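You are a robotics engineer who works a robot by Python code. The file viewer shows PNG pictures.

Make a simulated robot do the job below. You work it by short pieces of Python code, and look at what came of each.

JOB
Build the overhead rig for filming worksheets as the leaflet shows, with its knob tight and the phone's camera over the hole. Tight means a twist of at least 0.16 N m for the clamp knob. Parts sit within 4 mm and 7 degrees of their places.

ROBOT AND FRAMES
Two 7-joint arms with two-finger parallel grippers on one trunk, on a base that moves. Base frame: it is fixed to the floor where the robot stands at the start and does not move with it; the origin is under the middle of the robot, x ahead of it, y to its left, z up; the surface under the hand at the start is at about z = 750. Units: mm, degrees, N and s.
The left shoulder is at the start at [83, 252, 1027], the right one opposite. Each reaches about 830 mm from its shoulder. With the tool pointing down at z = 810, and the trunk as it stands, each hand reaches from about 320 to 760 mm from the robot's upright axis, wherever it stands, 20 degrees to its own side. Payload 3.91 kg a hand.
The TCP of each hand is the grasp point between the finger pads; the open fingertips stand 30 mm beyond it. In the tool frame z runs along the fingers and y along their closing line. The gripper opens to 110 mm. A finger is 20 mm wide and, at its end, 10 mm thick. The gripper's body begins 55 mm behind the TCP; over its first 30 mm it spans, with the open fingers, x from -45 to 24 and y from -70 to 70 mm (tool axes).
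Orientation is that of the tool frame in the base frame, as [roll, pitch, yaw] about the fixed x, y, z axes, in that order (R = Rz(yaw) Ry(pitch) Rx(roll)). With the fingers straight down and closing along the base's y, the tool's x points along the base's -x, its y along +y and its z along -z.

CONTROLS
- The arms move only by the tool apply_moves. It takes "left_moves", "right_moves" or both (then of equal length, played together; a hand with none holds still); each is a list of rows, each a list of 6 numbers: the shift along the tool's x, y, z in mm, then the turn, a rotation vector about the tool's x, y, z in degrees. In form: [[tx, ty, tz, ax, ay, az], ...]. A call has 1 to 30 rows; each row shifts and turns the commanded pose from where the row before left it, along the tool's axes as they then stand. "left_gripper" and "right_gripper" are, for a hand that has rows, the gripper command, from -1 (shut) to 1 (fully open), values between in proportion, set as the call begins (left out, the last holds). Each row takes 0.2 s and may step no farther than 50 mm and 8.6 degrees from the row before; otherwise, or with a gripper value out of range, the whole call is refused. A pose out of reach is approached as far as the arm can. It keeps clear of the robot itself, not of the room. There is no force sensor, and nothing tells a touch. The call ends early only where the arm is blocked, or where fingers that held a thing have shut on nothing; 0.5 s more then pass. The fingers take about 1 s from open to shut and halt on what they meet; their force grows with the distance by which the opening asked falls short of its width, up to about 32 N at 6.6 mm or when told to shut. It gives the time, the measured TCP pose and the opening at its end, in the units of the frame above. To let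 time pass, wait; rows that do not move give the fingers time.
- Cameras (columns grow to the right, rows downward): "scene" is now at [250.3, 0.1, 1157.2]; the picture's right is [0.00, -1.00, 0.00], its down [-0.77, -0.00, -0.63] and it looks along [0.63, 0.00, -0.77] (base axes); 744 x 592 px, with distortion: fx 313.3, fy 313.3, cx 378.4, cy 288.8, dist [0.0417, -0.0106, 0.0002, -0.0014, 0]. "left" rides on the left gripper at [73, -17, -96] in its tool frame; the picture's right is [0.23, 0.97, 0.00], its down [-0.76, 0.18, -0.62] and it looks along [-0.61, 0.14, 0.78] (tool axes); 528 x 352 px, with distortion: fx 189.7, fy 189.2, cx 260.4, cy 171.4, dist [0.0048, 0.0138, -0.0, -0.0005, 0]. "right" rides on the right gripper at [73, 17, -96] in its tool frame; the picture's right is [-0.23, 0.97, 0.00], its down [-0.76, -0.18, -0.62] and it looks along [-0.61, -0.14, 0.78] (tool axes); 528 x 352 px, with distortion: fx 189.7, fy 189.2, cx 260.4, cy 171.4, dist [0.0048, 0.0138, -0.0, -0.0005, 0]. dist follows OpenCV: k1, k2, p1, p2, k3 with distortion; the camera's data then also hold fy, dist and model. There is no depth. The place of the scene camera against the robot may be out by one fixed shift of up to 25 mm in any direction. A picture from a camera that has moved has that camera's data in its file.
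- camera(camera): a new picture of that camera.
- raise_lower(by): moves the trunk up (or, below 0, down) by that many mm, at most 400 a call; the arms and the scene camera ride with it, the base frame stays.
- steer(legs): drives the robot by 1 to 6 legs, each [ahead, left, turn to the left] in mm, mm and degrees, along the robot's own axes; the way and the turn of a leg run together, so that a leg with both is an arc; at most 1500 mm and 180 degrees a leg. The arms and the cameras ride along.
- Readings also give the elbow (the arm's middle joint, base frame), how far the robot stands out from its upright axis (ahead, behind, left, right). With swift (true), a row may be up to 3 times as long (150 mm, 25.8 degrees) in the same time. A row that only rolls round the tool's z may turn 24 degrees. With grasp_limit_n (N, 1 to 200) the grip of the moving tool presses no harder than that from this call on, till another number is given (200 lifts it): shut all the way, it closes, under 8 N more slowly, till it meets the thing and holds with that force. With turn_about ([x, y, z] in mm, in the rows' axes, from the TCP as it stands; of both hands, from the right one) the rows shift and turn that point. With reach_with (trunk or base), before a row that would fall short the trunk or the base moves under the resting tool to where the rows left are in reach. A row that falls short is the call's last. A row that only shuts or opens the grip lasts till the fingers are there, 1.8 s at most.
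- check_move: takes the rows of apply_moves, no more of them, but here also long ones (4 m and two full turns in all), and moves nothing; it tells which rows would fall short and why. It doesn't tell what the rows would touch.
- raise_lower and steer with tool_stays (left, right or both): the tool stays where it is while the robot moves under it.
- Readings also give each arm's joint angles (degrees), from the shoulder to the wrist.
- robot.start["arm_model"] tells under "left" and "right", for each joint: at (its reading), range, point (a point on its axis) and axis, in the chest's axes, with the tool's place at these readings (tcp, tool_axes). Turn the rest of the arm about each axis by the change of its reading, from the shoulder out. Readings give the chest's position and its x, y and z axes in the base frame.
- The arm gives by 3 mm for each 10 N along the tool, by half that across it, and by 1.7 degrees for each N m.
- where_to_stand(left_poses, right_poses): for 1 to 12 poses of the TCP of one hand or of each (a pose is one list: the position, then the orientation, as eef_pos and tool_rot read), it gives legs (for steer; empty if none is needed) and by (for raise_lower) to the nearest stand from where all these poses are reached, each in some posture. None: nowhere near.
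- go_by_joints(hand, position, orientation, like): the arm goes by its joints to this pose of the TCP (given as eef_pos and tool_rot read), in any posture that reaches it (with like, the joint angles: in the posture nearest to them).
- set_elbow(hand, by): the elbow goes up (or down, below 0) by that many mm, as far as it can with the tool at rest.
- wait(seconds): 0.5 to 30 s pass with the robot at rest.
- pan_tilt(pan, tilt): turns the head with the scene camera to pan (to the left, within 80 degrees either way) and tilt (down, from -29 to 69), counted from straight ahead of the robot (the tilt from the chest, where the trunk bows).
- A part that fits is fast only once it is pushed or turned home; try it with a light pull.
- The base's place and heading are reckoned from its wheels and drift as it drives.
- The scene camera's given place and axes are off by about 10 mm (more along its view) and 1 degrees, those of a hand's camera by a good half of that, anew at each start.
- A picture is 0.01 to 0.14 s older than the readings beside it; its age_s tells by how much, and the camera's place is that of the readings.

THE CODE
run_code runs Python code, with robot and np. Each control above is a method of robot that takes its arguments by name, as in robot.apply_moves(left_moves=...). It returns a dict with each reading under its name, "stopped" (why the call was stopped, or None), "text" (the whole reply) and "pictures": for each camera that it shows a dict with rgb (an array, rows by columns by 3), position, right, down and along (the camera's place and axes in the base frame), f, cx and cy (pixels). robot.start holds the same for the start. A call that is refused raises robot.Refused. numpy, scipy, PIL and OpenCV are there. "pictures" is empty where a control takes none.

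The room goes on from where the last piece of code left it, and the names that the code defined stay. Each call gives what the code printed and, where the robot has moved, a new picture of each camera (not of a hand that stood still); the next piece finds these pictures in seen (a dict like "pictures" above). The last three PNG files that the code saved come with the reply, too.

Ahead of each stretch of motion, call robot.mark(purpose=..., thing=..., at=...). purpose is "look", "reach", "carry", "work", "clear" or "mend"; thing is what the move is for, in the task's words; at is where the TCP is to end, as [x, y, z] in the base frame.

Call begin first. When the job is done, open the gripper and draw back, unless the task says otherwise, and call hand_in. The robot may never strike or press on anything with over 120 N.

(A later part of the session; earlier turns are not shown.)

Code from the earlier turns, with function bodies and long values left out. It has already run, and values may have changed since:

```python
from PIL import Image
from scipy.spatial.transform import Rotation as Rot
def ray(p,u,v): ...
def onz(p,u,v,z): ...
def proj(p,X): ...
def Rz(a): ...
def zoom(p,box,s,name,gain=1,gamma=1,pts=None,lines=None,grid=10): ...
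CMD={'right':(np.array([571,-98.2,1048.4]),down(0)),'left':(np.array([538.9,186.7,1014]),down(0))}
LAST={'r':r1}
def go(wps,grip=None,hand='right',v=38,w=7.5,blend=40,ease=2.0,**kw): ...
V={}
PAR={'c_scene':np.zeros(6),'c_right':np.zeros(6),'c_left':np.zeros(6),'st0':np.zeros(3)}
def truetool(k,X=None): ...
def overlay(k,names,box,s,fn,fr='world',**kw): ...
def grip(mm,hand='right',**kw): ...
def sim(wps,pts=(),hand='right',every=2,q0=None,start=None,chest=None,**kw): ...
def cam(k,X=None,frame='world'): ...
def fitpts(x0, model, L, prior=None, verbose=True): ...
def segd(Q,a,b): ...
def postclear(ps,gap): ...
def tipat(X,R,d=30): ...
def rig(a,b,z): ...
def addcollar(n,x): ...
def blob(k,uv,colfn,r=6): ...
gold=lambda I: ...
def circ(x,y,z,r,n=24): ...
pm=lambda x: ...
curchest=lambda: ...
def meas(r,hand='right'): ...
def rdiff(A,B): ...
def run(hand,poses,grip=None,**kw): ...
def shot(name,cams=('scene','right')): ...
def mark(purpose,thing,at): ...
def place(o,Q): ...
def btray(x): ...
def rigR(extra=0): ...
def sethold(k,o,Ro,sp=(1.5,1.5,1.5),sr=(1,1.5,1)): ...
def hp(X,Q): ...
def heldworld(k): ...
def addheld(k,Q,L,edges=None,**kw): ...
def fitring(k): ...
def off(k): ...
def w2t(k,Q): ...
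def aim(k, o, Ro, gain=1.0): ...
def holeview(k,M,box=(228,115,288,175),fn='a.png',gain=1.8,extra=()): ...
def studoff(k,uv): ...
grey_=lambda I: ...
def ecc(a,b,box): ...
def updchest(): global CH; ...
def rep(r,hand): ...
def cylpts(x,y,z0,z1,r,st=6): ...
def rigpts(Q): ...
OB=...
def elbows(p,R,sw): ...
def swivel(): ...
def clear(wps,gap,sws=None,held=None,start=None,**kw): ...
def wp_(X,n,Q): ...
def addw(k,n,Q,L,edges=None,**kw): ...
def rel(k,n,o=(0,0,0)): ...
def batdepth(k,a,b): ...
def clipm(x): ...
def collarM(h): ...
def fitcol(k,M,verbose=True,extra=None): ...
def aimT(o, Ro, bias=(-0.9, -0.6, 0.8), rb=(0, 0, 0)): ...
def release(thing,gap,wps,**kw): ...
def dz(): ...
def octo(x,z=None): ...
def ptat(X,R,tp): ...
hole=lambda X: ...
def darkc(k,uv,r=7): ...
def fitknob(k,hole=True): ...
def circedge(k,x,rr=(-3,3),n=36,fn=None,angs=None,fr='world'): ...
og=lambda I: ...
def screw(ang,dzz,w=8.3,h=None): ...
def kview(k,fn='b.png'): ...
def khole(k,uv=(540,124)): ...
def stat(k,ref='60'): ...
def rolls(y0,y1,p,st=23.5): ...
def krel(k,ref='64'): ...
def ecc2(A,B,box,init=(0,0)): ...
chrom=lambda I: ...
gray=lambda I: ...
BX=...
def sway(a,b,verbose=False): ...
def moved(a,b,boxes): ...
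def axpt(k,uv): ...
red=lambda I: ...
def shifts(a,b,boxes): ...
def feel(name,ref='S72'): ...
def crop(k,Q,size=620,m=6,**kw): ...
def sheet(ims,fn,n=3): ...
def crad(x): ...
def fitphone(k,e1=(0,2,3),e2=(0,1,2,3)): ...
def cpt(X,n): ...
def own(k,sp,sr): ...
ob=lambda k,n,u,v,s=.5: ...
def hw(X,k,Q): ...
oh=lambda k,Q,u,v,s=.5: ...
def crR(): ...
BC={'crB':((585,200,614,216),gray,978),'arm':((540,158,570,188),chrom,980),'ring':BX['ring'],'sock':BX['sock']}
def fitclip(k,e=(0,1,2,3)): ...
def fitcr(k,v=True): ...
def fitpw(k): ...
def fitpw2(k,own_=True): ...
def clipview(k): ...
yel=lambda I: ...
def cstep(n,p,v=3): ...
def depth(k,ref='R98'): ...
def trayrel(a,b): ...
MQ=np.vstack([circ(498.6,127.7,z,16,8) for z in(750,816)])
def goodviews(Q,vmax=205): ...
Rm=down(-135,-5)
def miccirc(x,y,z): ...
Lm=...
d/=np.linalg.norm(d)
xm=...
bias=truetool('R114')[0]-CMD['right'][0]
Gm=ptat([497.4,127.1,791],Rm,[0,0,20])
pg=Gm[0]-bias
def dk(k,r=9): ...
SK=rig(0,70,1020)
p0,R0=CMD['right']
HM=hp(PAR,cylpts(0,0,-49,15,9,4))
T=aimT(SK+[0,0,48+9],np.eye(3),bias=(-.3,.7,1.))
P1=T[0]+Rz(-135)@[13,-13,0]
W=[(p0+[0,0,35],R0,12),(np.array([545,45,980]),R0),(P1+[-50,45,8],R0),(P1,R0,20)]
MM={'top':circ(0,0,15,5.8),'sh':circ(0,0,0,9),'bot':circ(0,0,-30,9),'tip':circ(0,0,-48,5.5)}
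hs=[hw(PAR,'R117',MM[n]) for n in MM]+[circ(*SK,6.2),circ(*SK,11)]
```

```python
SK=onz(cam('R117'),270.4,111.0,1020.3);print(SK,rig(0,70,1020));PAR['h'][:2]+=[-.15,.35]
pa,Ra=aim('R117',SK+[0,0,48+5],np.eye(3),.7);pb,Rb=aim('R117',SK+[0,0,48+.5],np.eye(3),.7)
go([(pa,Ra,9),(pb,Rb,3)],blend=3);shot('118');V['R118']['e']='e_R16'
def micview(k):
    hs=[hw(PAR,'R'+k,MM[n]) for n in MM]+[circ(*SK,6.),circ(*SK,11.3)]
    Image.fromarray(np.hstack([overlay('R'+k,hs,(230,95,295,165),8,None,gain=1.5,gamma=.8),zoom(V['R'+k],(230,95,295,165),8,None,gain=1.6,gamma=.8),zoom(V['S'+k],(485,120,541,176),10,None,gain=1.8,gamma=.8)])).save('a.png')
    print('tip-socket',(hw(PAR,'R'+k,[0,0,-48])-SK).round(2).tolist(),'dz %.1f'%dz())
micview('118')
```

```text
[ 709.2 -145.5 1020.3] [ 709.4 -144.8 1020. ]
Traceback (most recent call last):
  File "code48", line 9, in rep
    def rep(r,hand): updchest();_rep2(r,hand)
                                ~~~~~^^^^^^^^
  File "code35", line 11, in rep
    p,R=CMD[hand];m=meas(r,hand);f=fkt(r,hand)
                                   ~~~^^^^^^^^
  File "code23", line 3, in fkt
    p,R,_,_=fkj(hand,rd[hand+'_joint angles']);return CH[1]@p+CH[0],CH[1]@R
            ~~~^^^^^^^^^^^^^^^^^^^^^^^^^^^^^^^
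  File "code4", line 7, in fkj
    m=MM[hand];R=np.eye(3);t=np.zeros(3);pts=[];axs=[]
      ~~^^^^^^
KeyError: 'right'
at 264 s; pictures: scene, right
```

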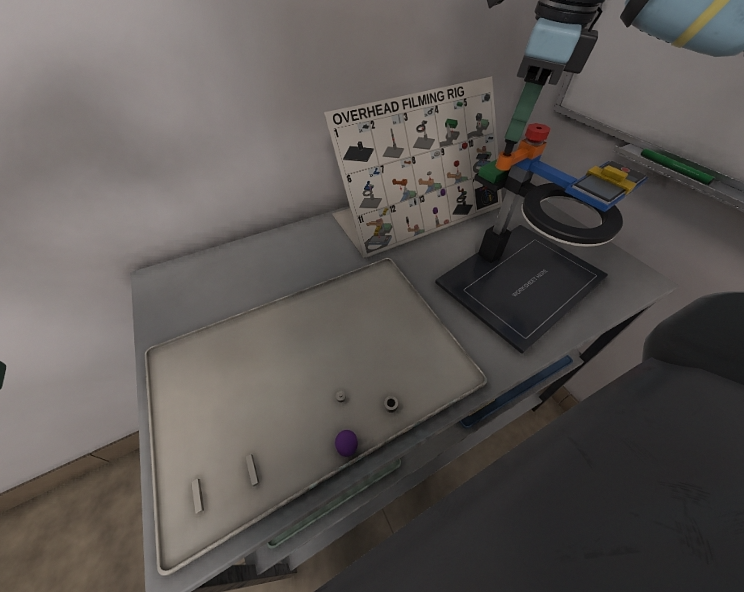

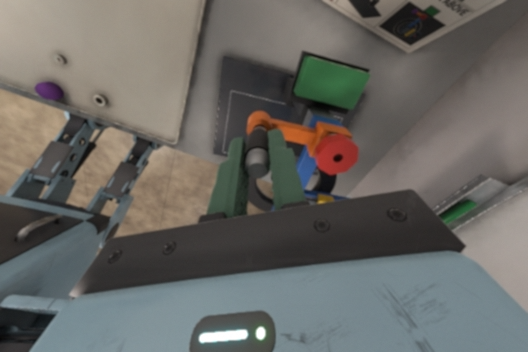

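```python
MIC=MM
AM=robot.start['arm_model']
MM={h:dict(ax=[np.array(a)/np.linalg.norm(a) for a in AM[h]['axis']],pt=np.array(AM[h]['point']),at=np.array(AM[h]['at']),rg=np.array(AM[h]['range']),tcp=np.array(AM[h]['tcp']),T=Rot.from_matrix(np.array(AM[h]['tool_axes']).T).as_matrix()) for h in ('left','right')}
rep(LAST['r'],'right');print(pb)
shot('118');V['R118']['e']='e_R16'
def micview(k):
    hs=[hw(PAR,'R'+k,MIC[n]) for n in MIC]+[circ(*SK,6.),circ(*SK,11.3)]
    Image.fromarray(np.hstack([overlay('R'+k,hs,(230,95,295,165),8,None,gain=1.5,gamma=.8),zoom(V['R'+k],(230,95,295,165),8,None,gain=1.6,gamma=.8),zoom(V['S'+k],(485,120,541,176),10,None,gain=1.8,gamma=.8)])).save('a.png')
    print('tip-socket',(hw(PAR,'R'+k,[0,0,-48])-SK).round(2).tolist(),'dz %.1f'%dz())
micview('118')
```

```text
t 264.2 stop None | cmd [ 707.5 -148.8 1078.1] meas-cmd [2.7 1.3 2.1] fk-cmd [0.7 1.5 1.6] rot [-0.18, 0.29, 0.0] gap 17.5 
   q [132.1, 63.9, -82.1, 85.6, -84.2, 105.8, -13.7] elbow [433.7, -280.7, 1157.7] chest [176.3, 227.6, 1124.5]
[ 707.5 -148.8 1078.1]
tip-socket [0.19, -0.39, 0.94] dz 1.6
at 264 s; pictures: a.png
```

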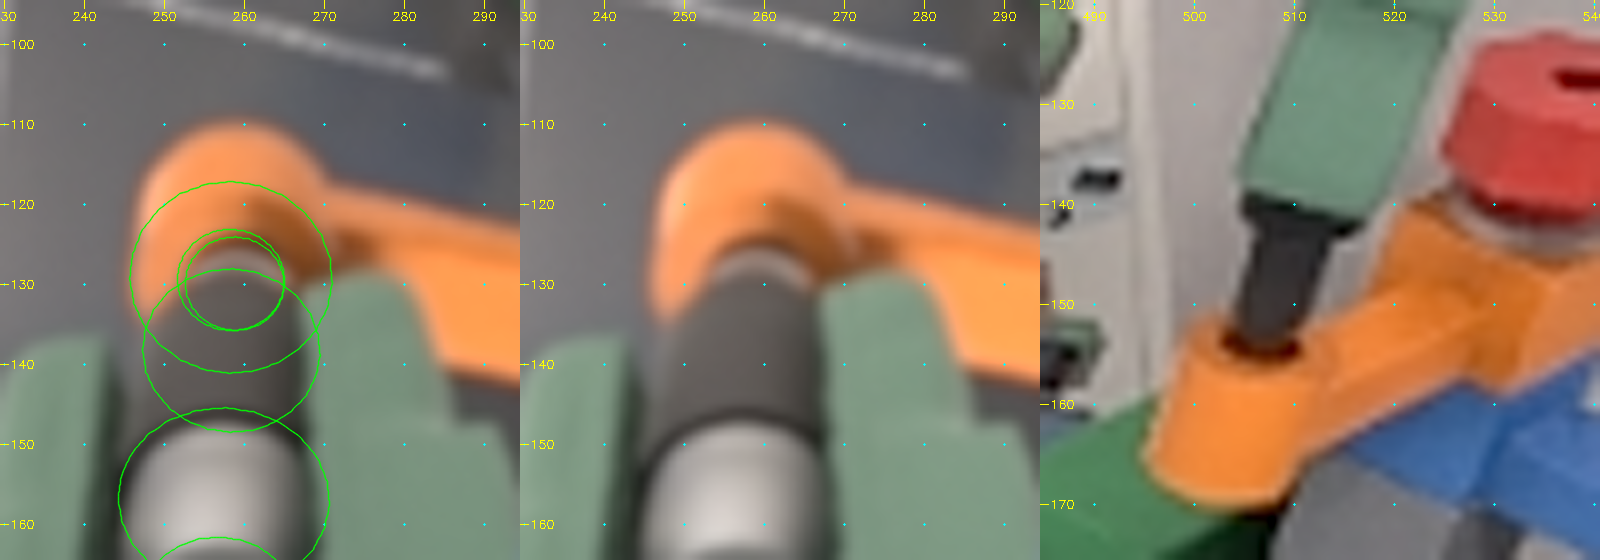

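```python
pm=pb+[0,.15,-17];mark('work','microphone',pm+[0,0,-6]);go([(pm,Rb,4)]);shot('119');V['R119']['e']='e_R16';micview('119')
BM={'sock':((492,160,514,174),chrom,1002),'plF':BX['plF'],'knob':BX['knob'],'arm':BC['arm']};moved('S118','S119',BM);print('in hand',ecc('R118','R119',(246,142,267,176)))
```

```text
t 265.9 stop None | cmd [ 707.5 -148.6 1061.1] meas-cmd [1.6 0.5 1.5] fk-cmd [0.9 0.9 2. ] rot [-0.18, 0.29, 0.0] gap 17.5 
   q [130.3, 64.8, -82.4, 86.9, -84.7, 103.8, -13.5] elbow [428.5, -281.9, 1154.1] chest [176.3, 227.6, 1124.5]
tip-socket [0.24, -0.53, -15.87] dz 2.0
S119 r0.02 sock -0.03 0.03 (1.00) | plF 0.01 -0.02 (1.00) | knob -0.01 -0.00 (1.00) | arm -0.02 -0.03 (1.00)
in hand (0.1, -0.06, 0.998)
at 266 s; pictures: scene, right, a.png
```

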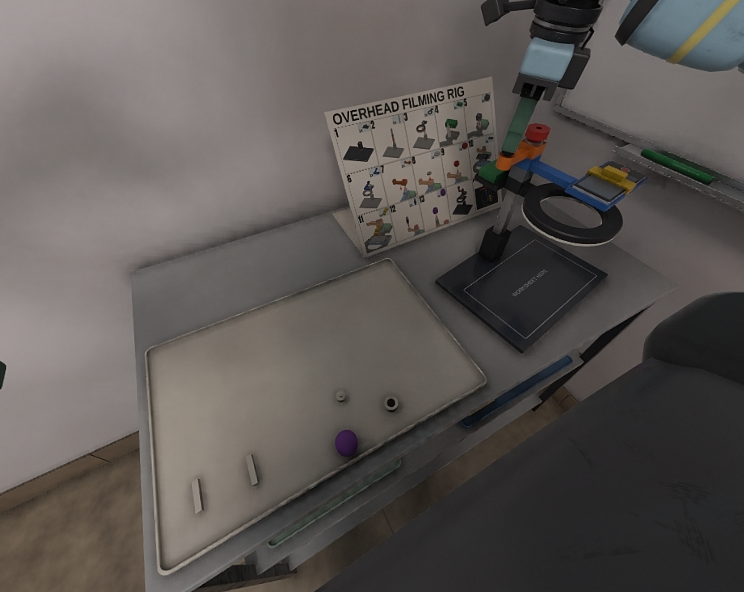

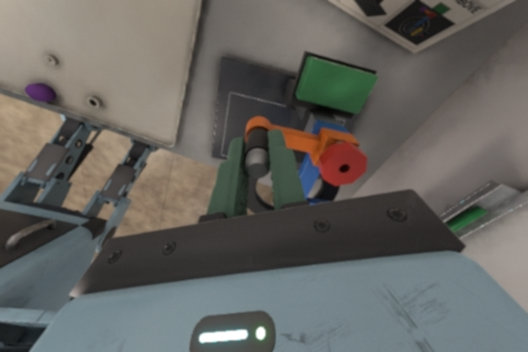

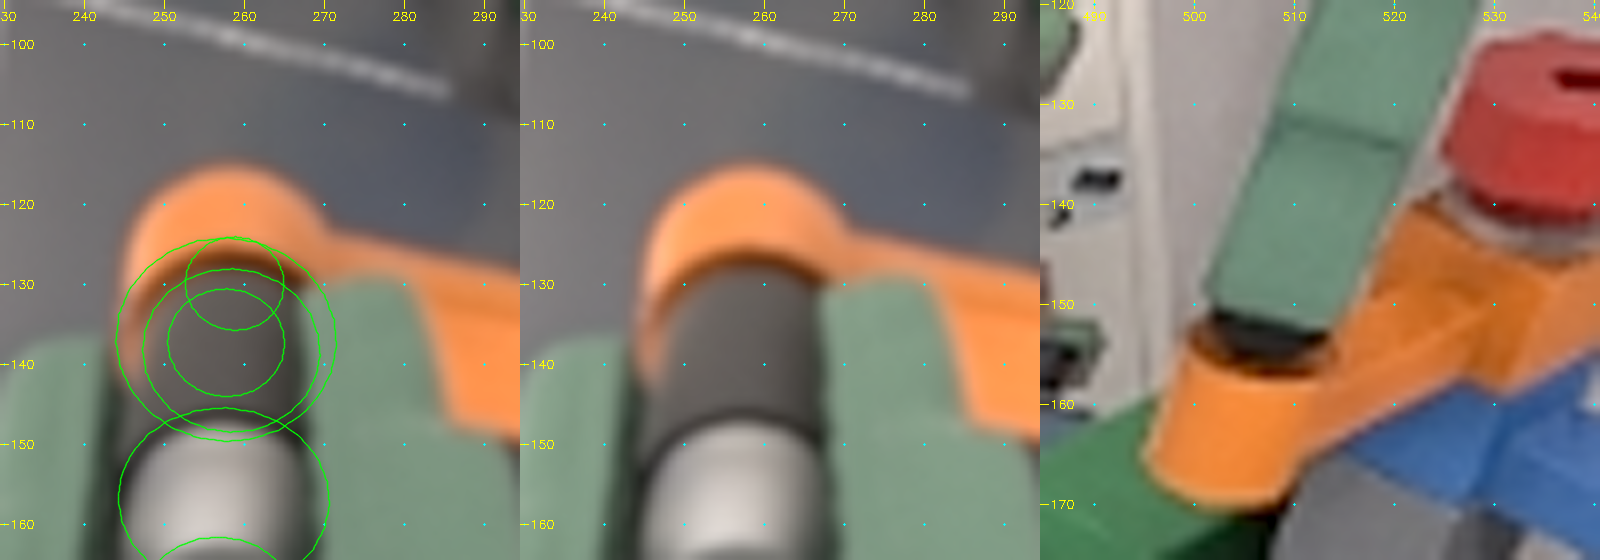

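```python
fin=lambda I:np.clip((I[...,1]-I[...,0])/(I.sum(2)+10)*300,0,None)
BM['fin']=((498,138,520,156),fin,1035)
def mstep(n,p,v=2.5,ref='119'):
    go([(p,Rb,v)]);shot(n);V['R'+n]['e']='e_R16';micview(n);moved('S'+ref,'S'+n,BM)
    print('   in hand',ecc('R'+ref,'R'+n,(246,142,267,176)),'knob in hand cam',ecc2(chrom(V['R'+ref]['f32']),chrom(V['R'+n]['f32']),(322,140,372,190))[0].round(2))
mstep('120',pm+[0,0,-5]);mstep('121',pm+[0,0,-9])
sheet([zoom(V['S'+k],(485,130,531,176),10,None,gain=1.8,gamma=.8) for k in('119','120','121')],'b.png')
```

```text
t 266.8 stop None | cmd [ 707.5 -148.6 1056.1] meas-cmd [1.5 1.9 3.6] fk-cmd [-0.1  1.7  3.9] rot [-0.18, 0.14, -0.0] gap 17.5 
   q [129.9, 65.1, -82.4, 87.4, -84.7, 103.3, -13.3] elbow [430.3, -283.0, 1153.5] chest [176.0, 227.9, 1124.6]
tip-socket [-0.43, -0.04, -19.27] dz 3.9
S120 r0.04 sock -0.78 1.23 (0.99) | plF -0.04 -0.01 (1.00) | knob -0.30 0.16 (0.99) | arm -0.24 0.08 (1.00) | fin -0.88 2.35 (0.99)
   in hand (0.09, -0.02, 0.998) knob in hand cam [2.2 1.6]
t 267.7 stop None | cmd [ 707.5 -148.6 1052.1] meas-cmd [1.7 2.6 6.2] fk-cmd [0.1 2.1 6.5] rot [-0.11, -0.21, 0.08] gap 17.5 
   q [129.6, 65.2, -82.3, 87.5, -84.8, 102.9, -13.4] elbow [429.9, -284.3, 1151.3] chest [174.3, 227.8, 1124.4]
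tip-socket [0.03, 0.6, -21.17] dz 6.5
S121 r0.06 sock -1.40 2.33 (0.99) | plF 0.01 -0.05 (0.99) | knob -0.45 0.11 (0.99) | arm -0.42 0.09 (1.00) | fin -1.56 3.46 (0.99)
   in hand (0.06, -0.03, 0.998) knob in hand cam [2.8 2.9]
at 268 s; pictures: scene, right, a.png, b.png
```

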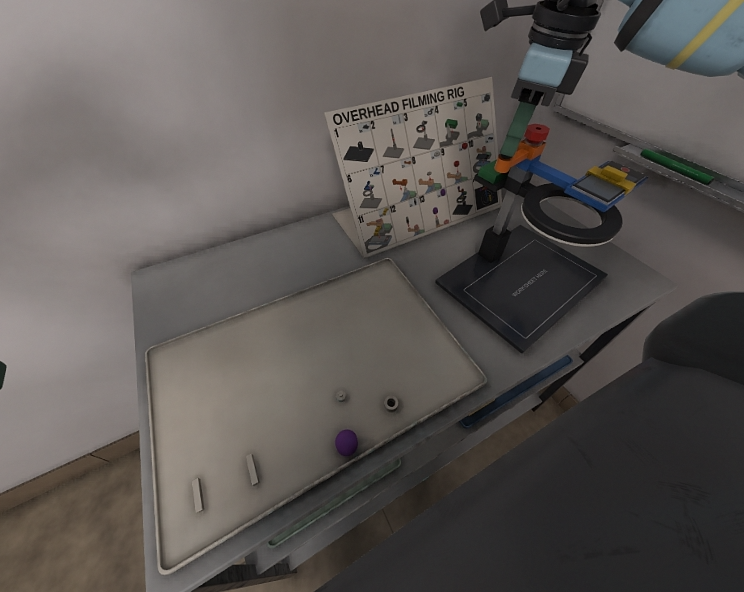

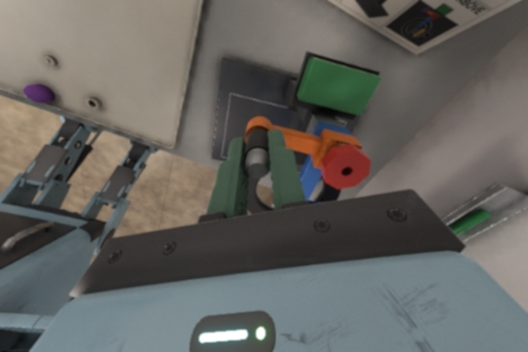

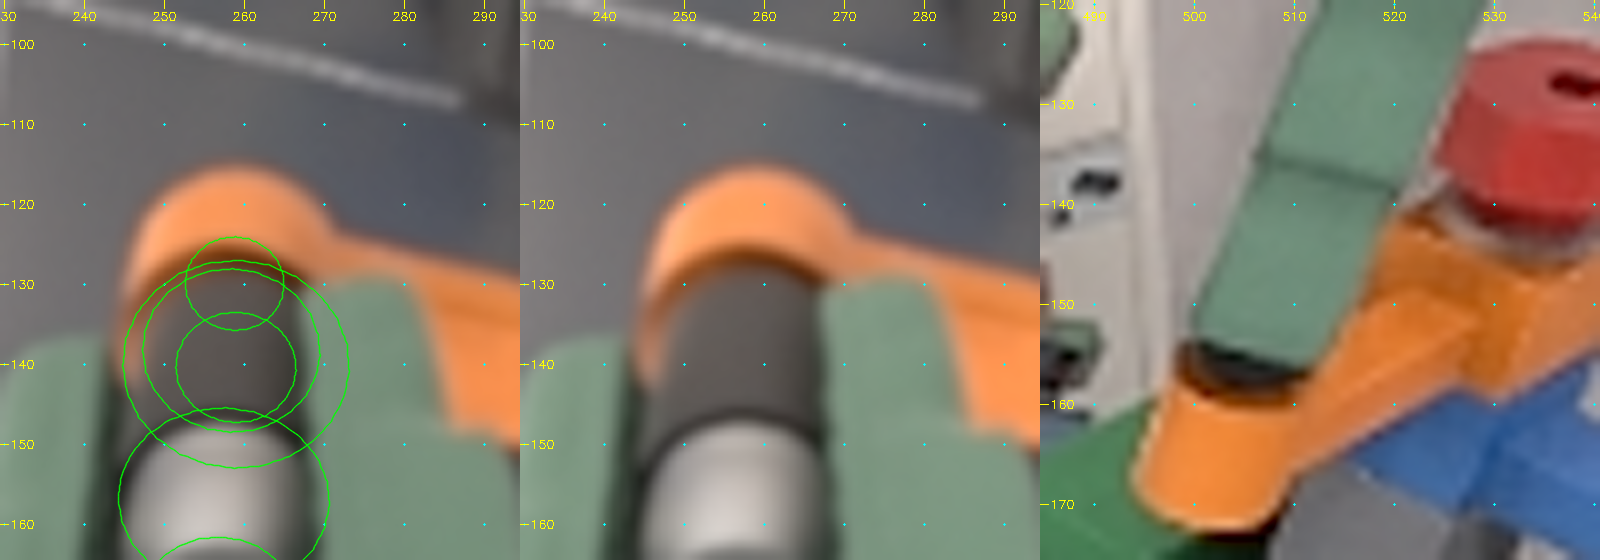

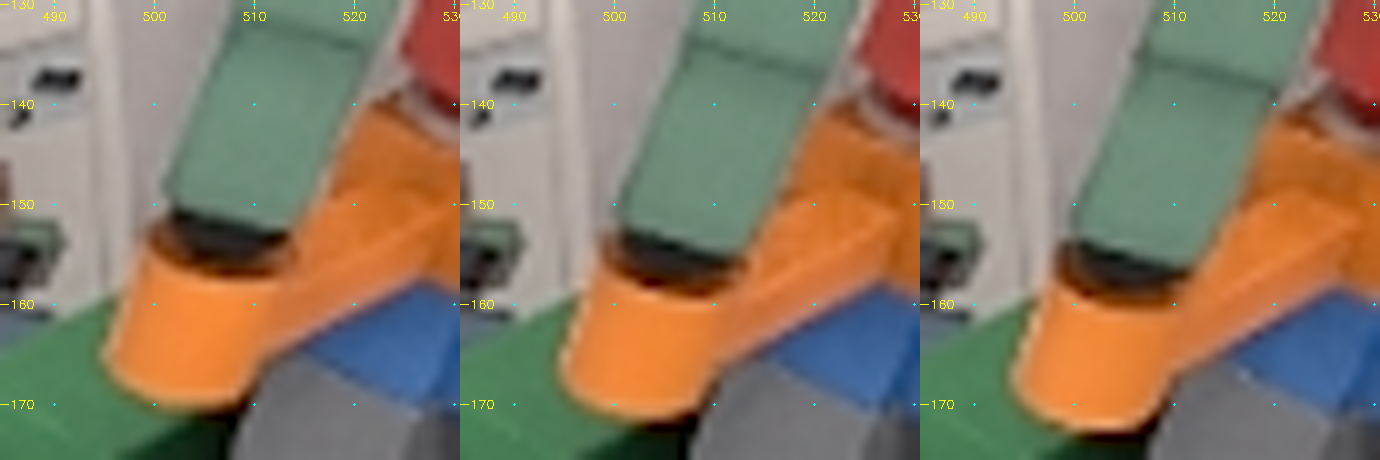

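```python
mark('work','microphone',pm+[0,0,1.5]);mstep('122',pm+[0,0,1.5],3)
sheet([zoom(V['S'+k],(485,130,531,176),10,None,gain=1.8,gamma=.8) for k in('119','121','122')],'b.png')
```

```text
t 269.3 stop None | cmd [ 707.5 -148.6 1062.6] meas-cmd [0.8 2.4 2. ] fk-cmd [0.  1.2 1.7] rot [-0.18, 0.14, -0.0] gap 17.5 
   q [132.0, 64.9, -84.5, 87.0, -83.9, 103.3, -13.5] elbow [429.8, -280.3, 1156.7] chest [174.7, 227.8, 1125.3]
tip-socket [-0.34, -0.19, -14.4] dz 1.7
S122 r0.03 sock -0.29 0.73 (0.99) | plF -0.00 0.01 (1.00) | knob -0.03 0.07 (1.00) | arm -0.11 -0.04 (1.00) | fin 0.34 -0.34 (0.99)
   in hand (0.04, -0.01, 0.998) knob in hand cam [ 0.1 -1.7]
at 269 s; pictures: scene, right, a.png, b.png
```

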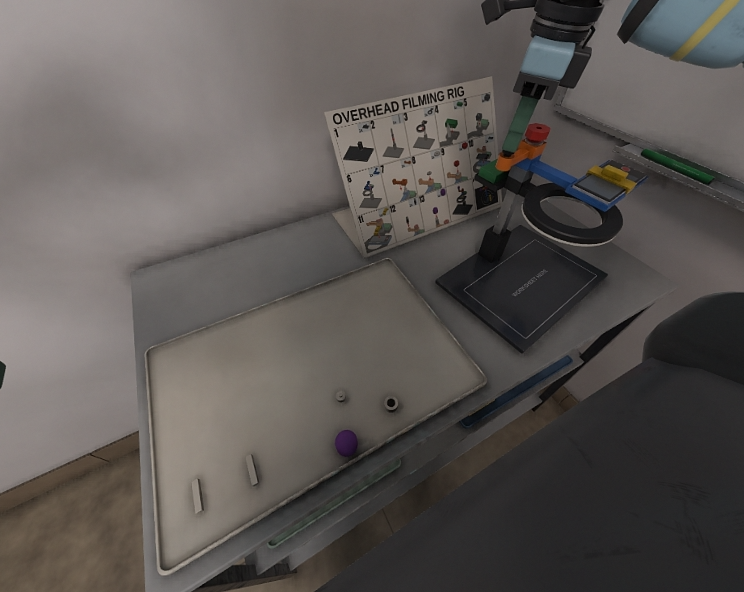

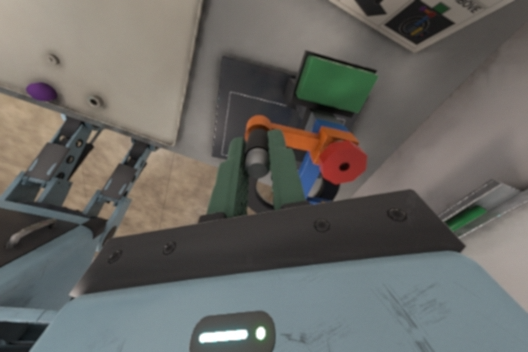

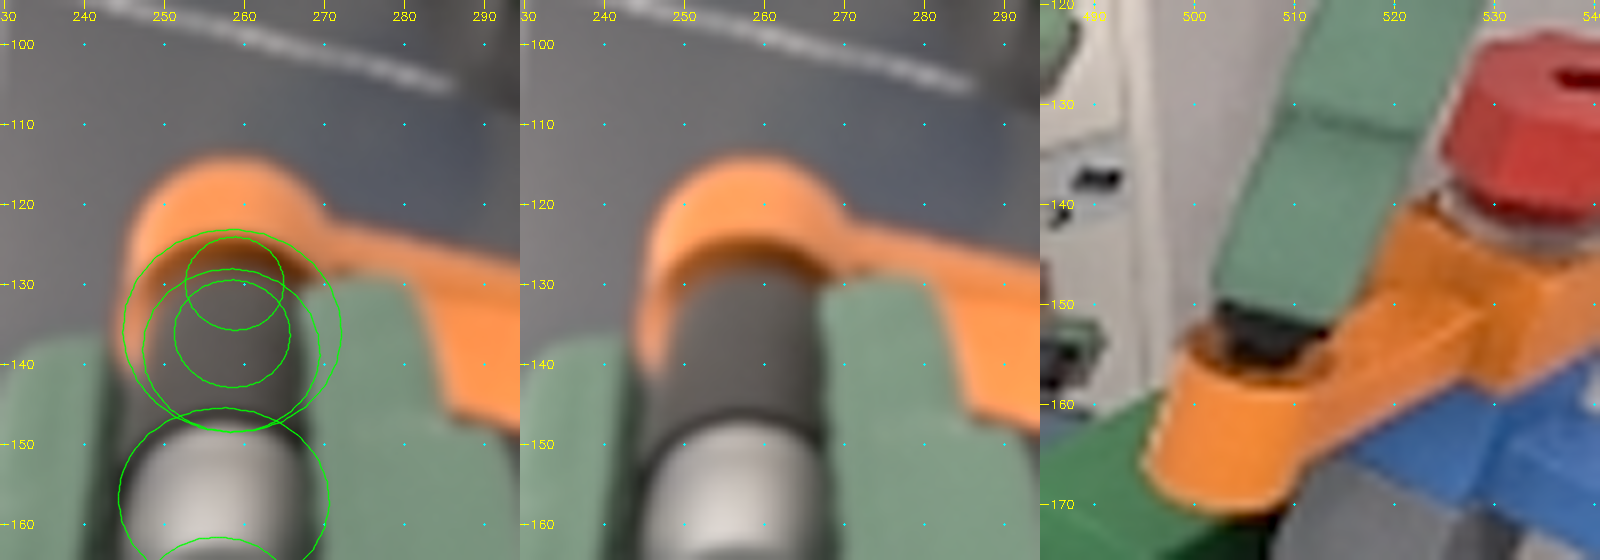

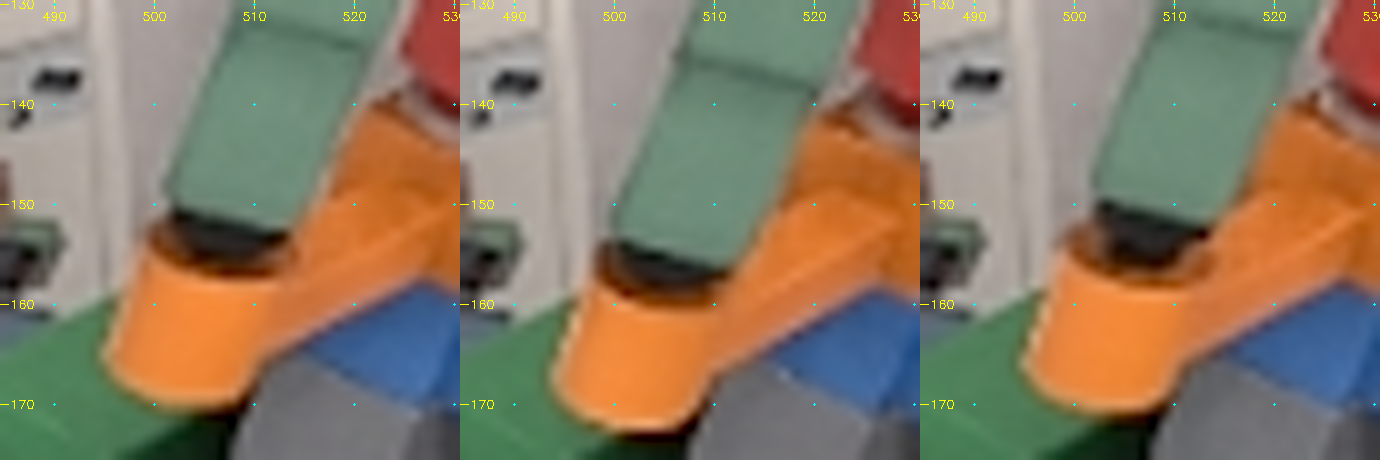

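```python
mark('work','microphone',pm+[0,0,-9])
mstep('123',pm+[0,.2,19.5],7)
mstep('124',pm+[0,.3,-5.5],4)
if dz()<6: mstep('125',pm+[0,.3,-9.5])
sheet([zoom(V['S'+k],(485,130,531,176),10,None,gain=1.8,gamma=.8) for k in('123','124','125') if 'S'+k in V],'b.png')
```

```text
t 270.5 stop None | cmd [ 707.5 -148.4 1080.6] meas-cmd [0.5 0.8 2. ] fk-cmd [0.2 1.1 1.3] rot [-0.18, 0.14, 0.1] gap 17.5 
   q [133.4, 63.9, -83.5, 85.5, -83.6, 105.6, -13.7] elbow [431.1, -279.0, 1164.1] chest [174.7, 227.9, 1125.3]
tip-socket [-0.28, -0.32, 3.49] dz 1.3
S123 r0.03 sock -0.24 0.71 (0.99) | plF -0.03 0.00 (1.00) | knob 0.01 0.04 (1.00) | arm -0.01 0.01 (1.00) | fin 4.37 -11.91 (0.96)
   in hand (0.09, -0.04, 0.997) knob in hand cam [ -6.6 -12.6]
t 272.5 stop None | cmd [ 707.5 -148.3 1055.6] meas-cmd [0.9 2.  3.1] fk-cmd [0.4 1.6 3.8] rot [-0.25, 0.07, 0.19] gap 17.5 
   q [130.9, 65.1, -83.9, 87.4, -84.4, 102.7, -13.4] elbow [427.5, -284.1, 1156.4] chest [174.3, 228.2, 1125.4]
tip-socket [0.09, 0.38, -19.82] dz 3.8
S124 r0.05 sock -0.82 1.55 (0.99) | plF -0.03 -0.02 (1.00) | knob -0.41 0.16 (0.99) | arm -0.26 0.13 (1.00) | fin -0.99 2.64 (0.99)
   in hand (0.09, 0.02, 0.997) knob in hand cam [1.6 1.6]
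t 273.4 stop None | cmd [ 707.5 -148.3 1051.6] meas-cmd [0.9 1.3 5.2] fk-cmd [-0.   2.6  5.9] rot [-0.25, -0.07, 0.28] gap 17.5 
   q [130.6, 65.3, -83.8, 87.8, -84.4, 102.3, -13.3] elbow [430.6, -284.7, 1153.4] chest [175.9, 229.0, 1125.4]
tip-socket [-0.09, 0.68, -22.13] dz 5.9
S125 r0.05 sock -1.76 2.67 (0.99) | plF -0.01 -0.04 (0.99) | knob -0.62 0.23 (0.99) | arm -0.57 0.18 (1.00) | fin -1.92 3.78 (0.99)
   in hand (0.1, 0.01, 0.997) knob in hand cam [2.7 3.4]
at 273 s; pictures: scene, right, a.png, b.png
```

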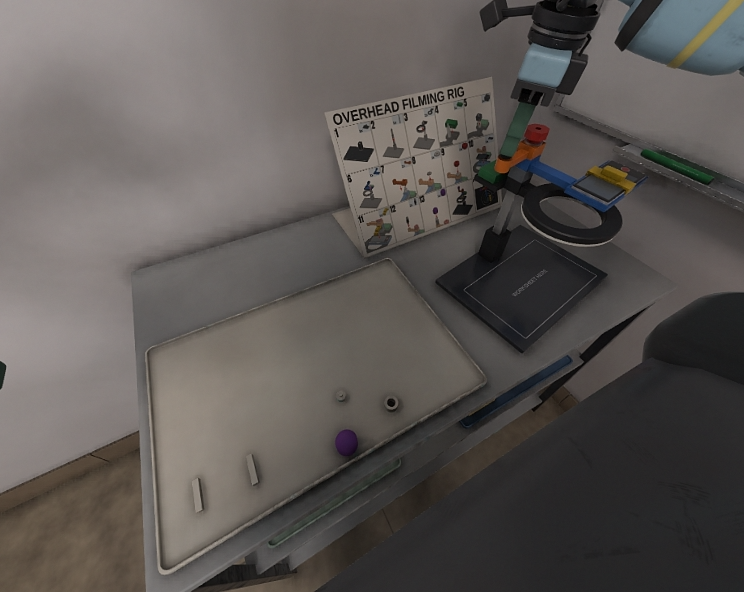

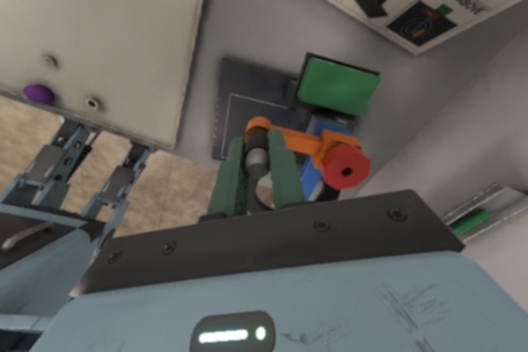

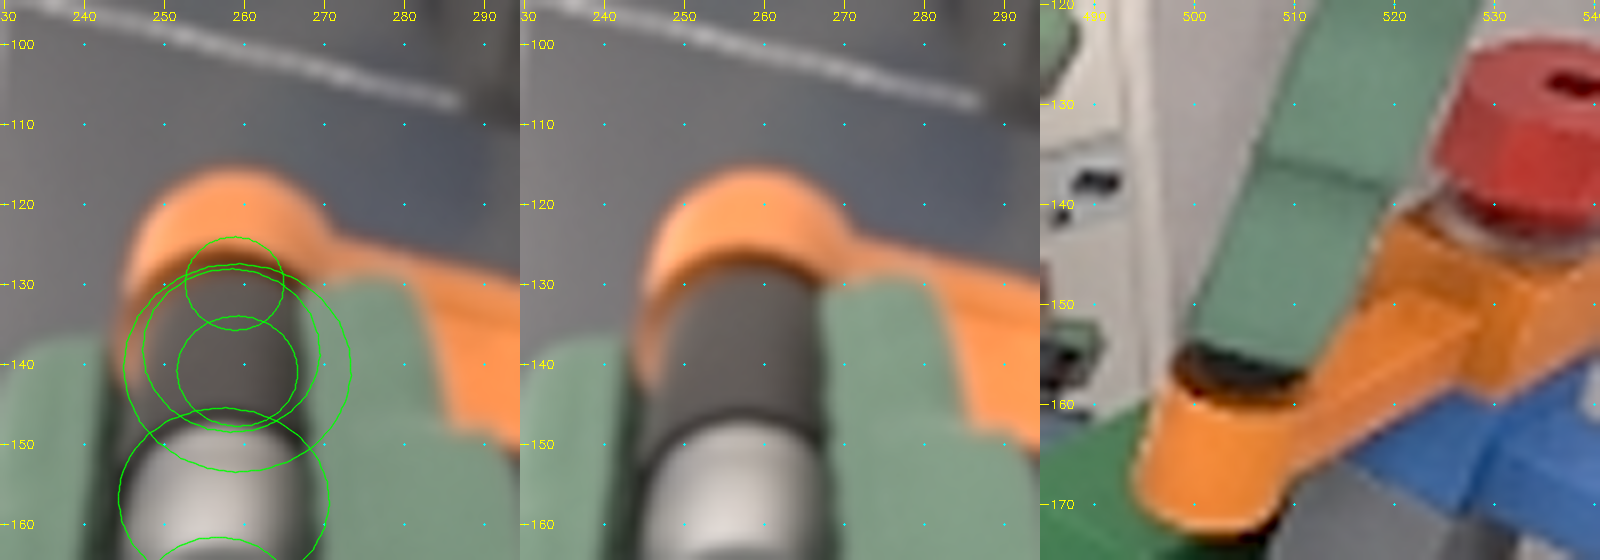

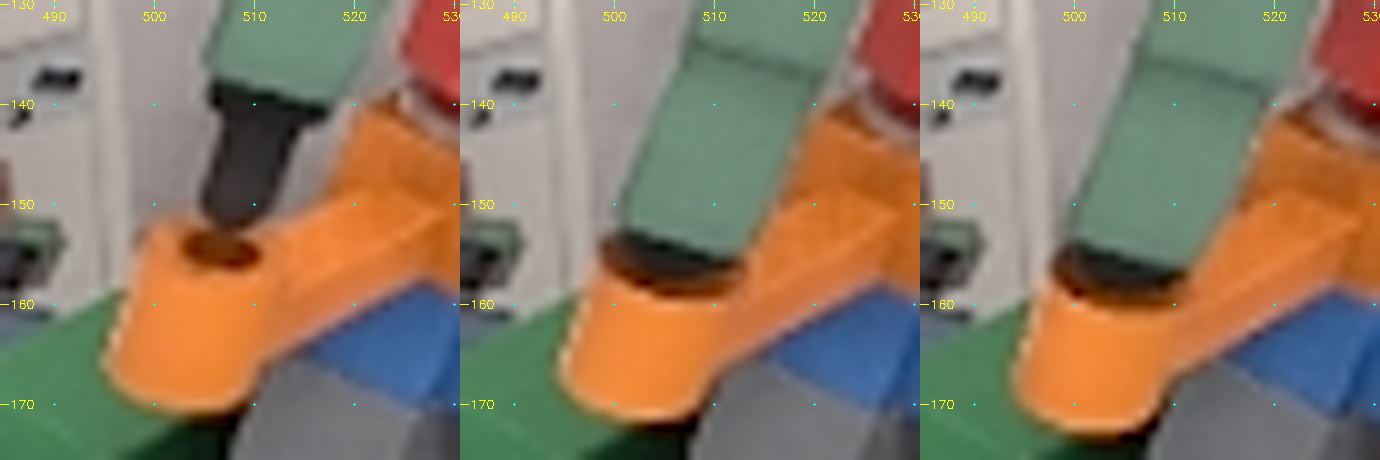

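```python
mark('work','microphone',pm+[0,0,.3]);mstep('126',pm+[0,0.3,.3],3)
sheet([zoom(V['S'+k],(485,130,531,176),10,None,gain=1.8,gamma=.8) for k in('122','125','126')],'b.png')
```

```text
t 274.9 stop None | cmd [ 707.5 -148.3 1061.4] meas-cmd [1.5 1.2 1.7] fk-cmd [0.8 1.4 1.6] rot [-0.25, 0.22, -0.0] gap 17.5 
   q [131.1, 64.8, -83.5, 87.0, -84.3, 103.4, -13.5] elbow [431.3, -283.2, 1159.3] chest [175.2, 226.7, 1125.1]
tip-socket [0.22, -0.09, -15.66] dz 1.6
S126 r0.03 sock -0.29 0.64 (0.99) | plF 0.00 -0.01 (1.00) | knob -0.10 0.07 (1.00) | arm 0.04 -0.01 (1.00) | fin -0.30 0.71 (0.99)
   in hand (0.14, 0.02, 0.997) knob in hand cam [0.6 0.3]
at 275 s; pictures: scene, right, a.png, b.png
```

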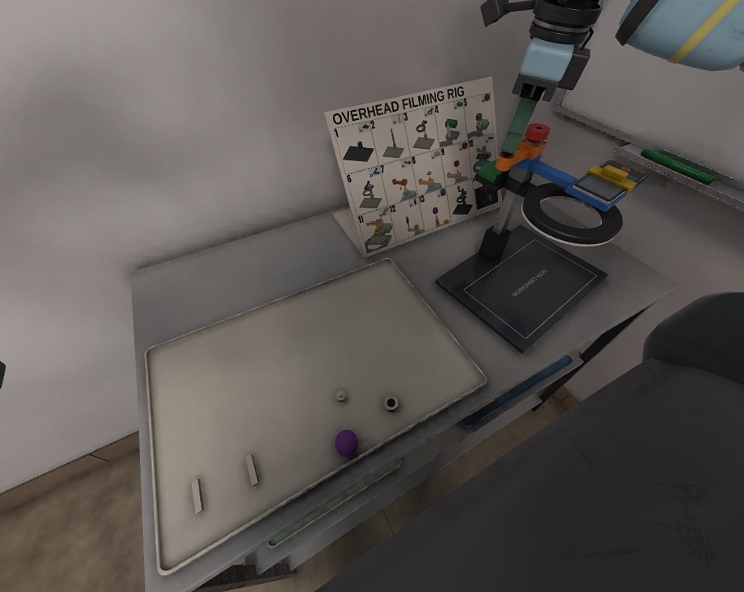

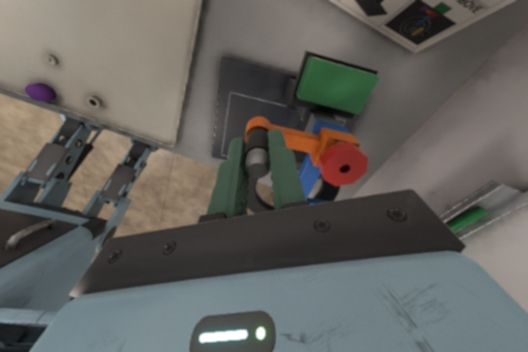

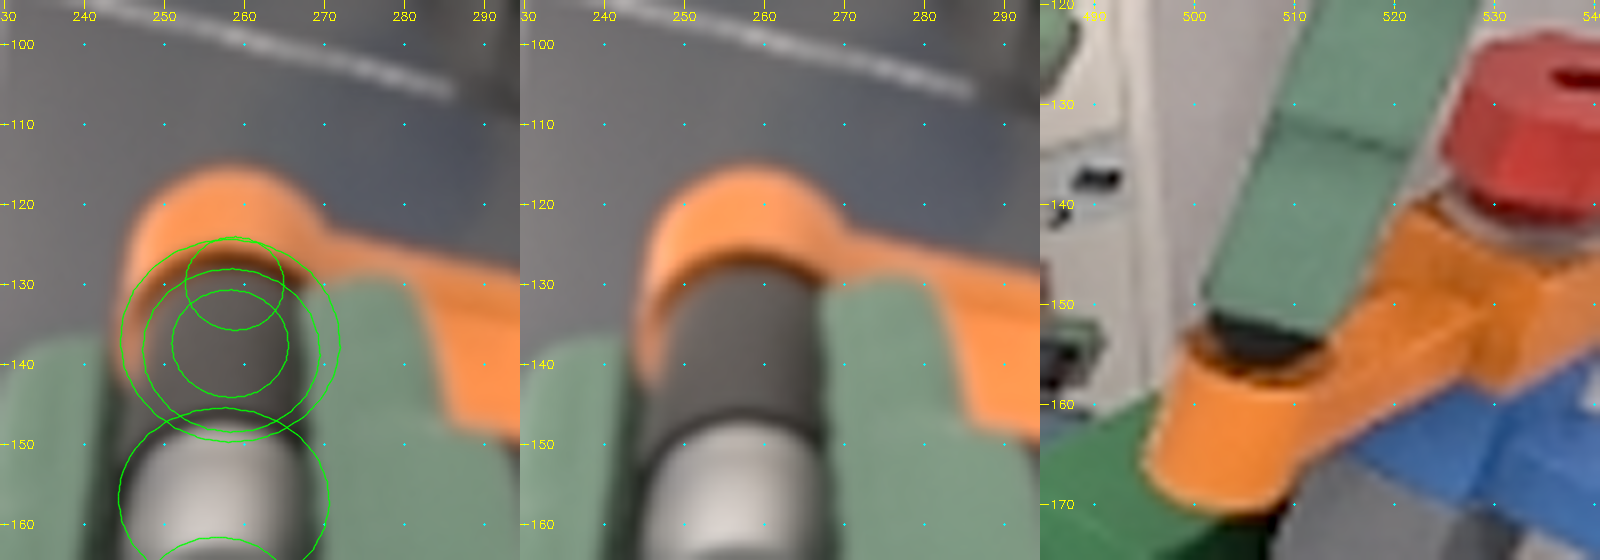

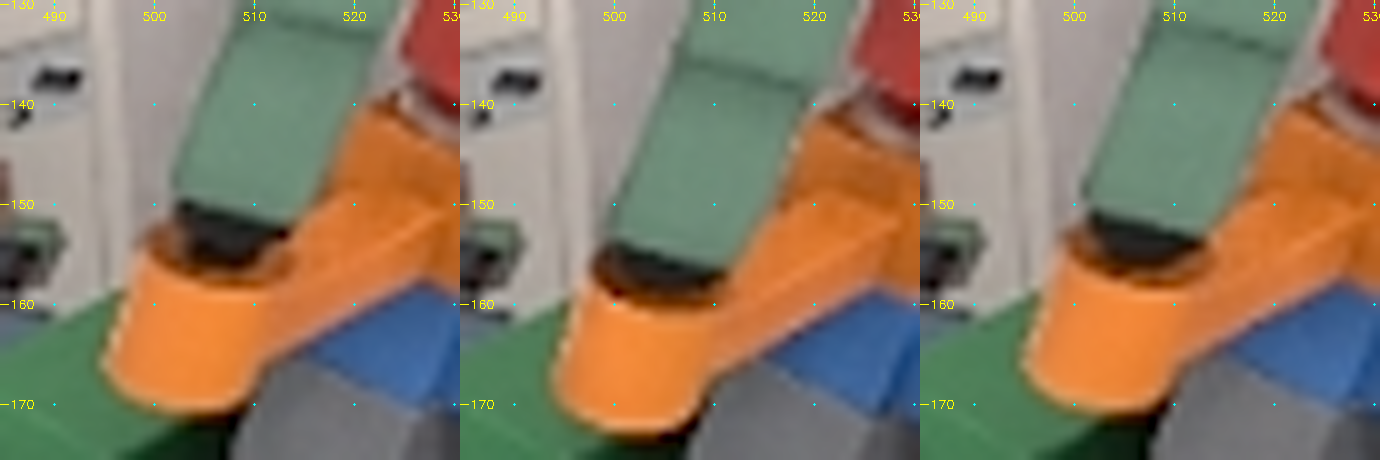

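```python
def axpt2(k,uv,xy):
    c=cam(k);d=np.ravel(ray(c,*uv));o=c['position'];t=((xy-o[:2])@d[:2])/(d[:2]@d[:2]);return o+t*d
uv=blob('S123',(506.6,154.7),lambda I:np.median(I[...,0])-I[...,0],5);s0=axpt2('S123',uv,SK[:2]);print(uv,s0)
ims=[]
for dzz in(21.5,23):
    ims.append(overlay('S123',[circ(*s0,6),circ(*s0,11.3),circ(s0[0],s0[1],s0[2]-22,11.3),circ(s0[0],s0[1],s0[2]+dzz,9),circ(s0[0],s0[1],s0[2]+dzz-16,5.5)],(490,132,524,174),18,None,gain=2,gamma=.8,grid=4))
ims.append(zoom(V['S123'],(490,132,524,174),18,None,gain=2,gamma=.8,grid=4))
ims+=[zoom(V['S'+k],(490,132,524,174),18,None,gain=3,gamma=.7,grid=4) for k in('126','124','125')]
sheet(ims,'a.png')
for k in('119','120','121','122','124','125','126'):
    A=V['S123']['f32'];B=V['S'+k]['f32'];i0=(-4.5,12.5) if k in('119','122','126') else (-5.7,15)
    a,c1=ecc2(gray(A),gray(B),(511,114,523,127),i0);b,c2=ecc2(chrom(A),chrom(B),(492,162,512,174));print(k,a.round(2),b.round(2),'rel',(a-b).round(2).tolist(),round(c1,3),round(c2,3))
print(proj(cam('S123'),s0+[0,0,23])-proj(cam('S123'),s0), proj(cam('S123'),s0+[-15,15,53])-proj(cam('S123'),s0+[-15,15,30]))
```

```text
(np.float64(509.86925247619894), np.float64(145.95402277338093)) [ 709.1 -145.7 1031. ]
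119 [-4.9 14.4] [ 0.2 -0.6] rel [-5.050000190734863, 14.989999771118164] 0.937 0.992
120 [-5.6 16.8] [-0.6  0.6] rel [-4.900000095367432, 16.209999084472656] 0.951 0.994
121 [-6.3 18.2] [-1.3  1.9] rel [-4.980000019073486, 16.350000381469727] 0.969 0.988
122 [-4.3 13.6] [-0.1  0. ] rel [-4.199999809265137, 13.5600004196167] 0.941 0.999
124 [-5.5 17. ] [-0.7  0.9] rel [-4.820000171661377, 16.1200008392334] 0.96 0.996
125 [-6.5 18.4] [-1.5  2.2] rel [-5.019999980926514, 16.270000457763672] 0.954 0.991
126 [-5.2 14.7] [-0.1 -0.1] rel [-5.079999923706055, 14.8100004196167] 0.932 0.998
[[  5.2 -15.8]] [[  5.8 -17.8]]
at 275 s; pictures: a.png
```

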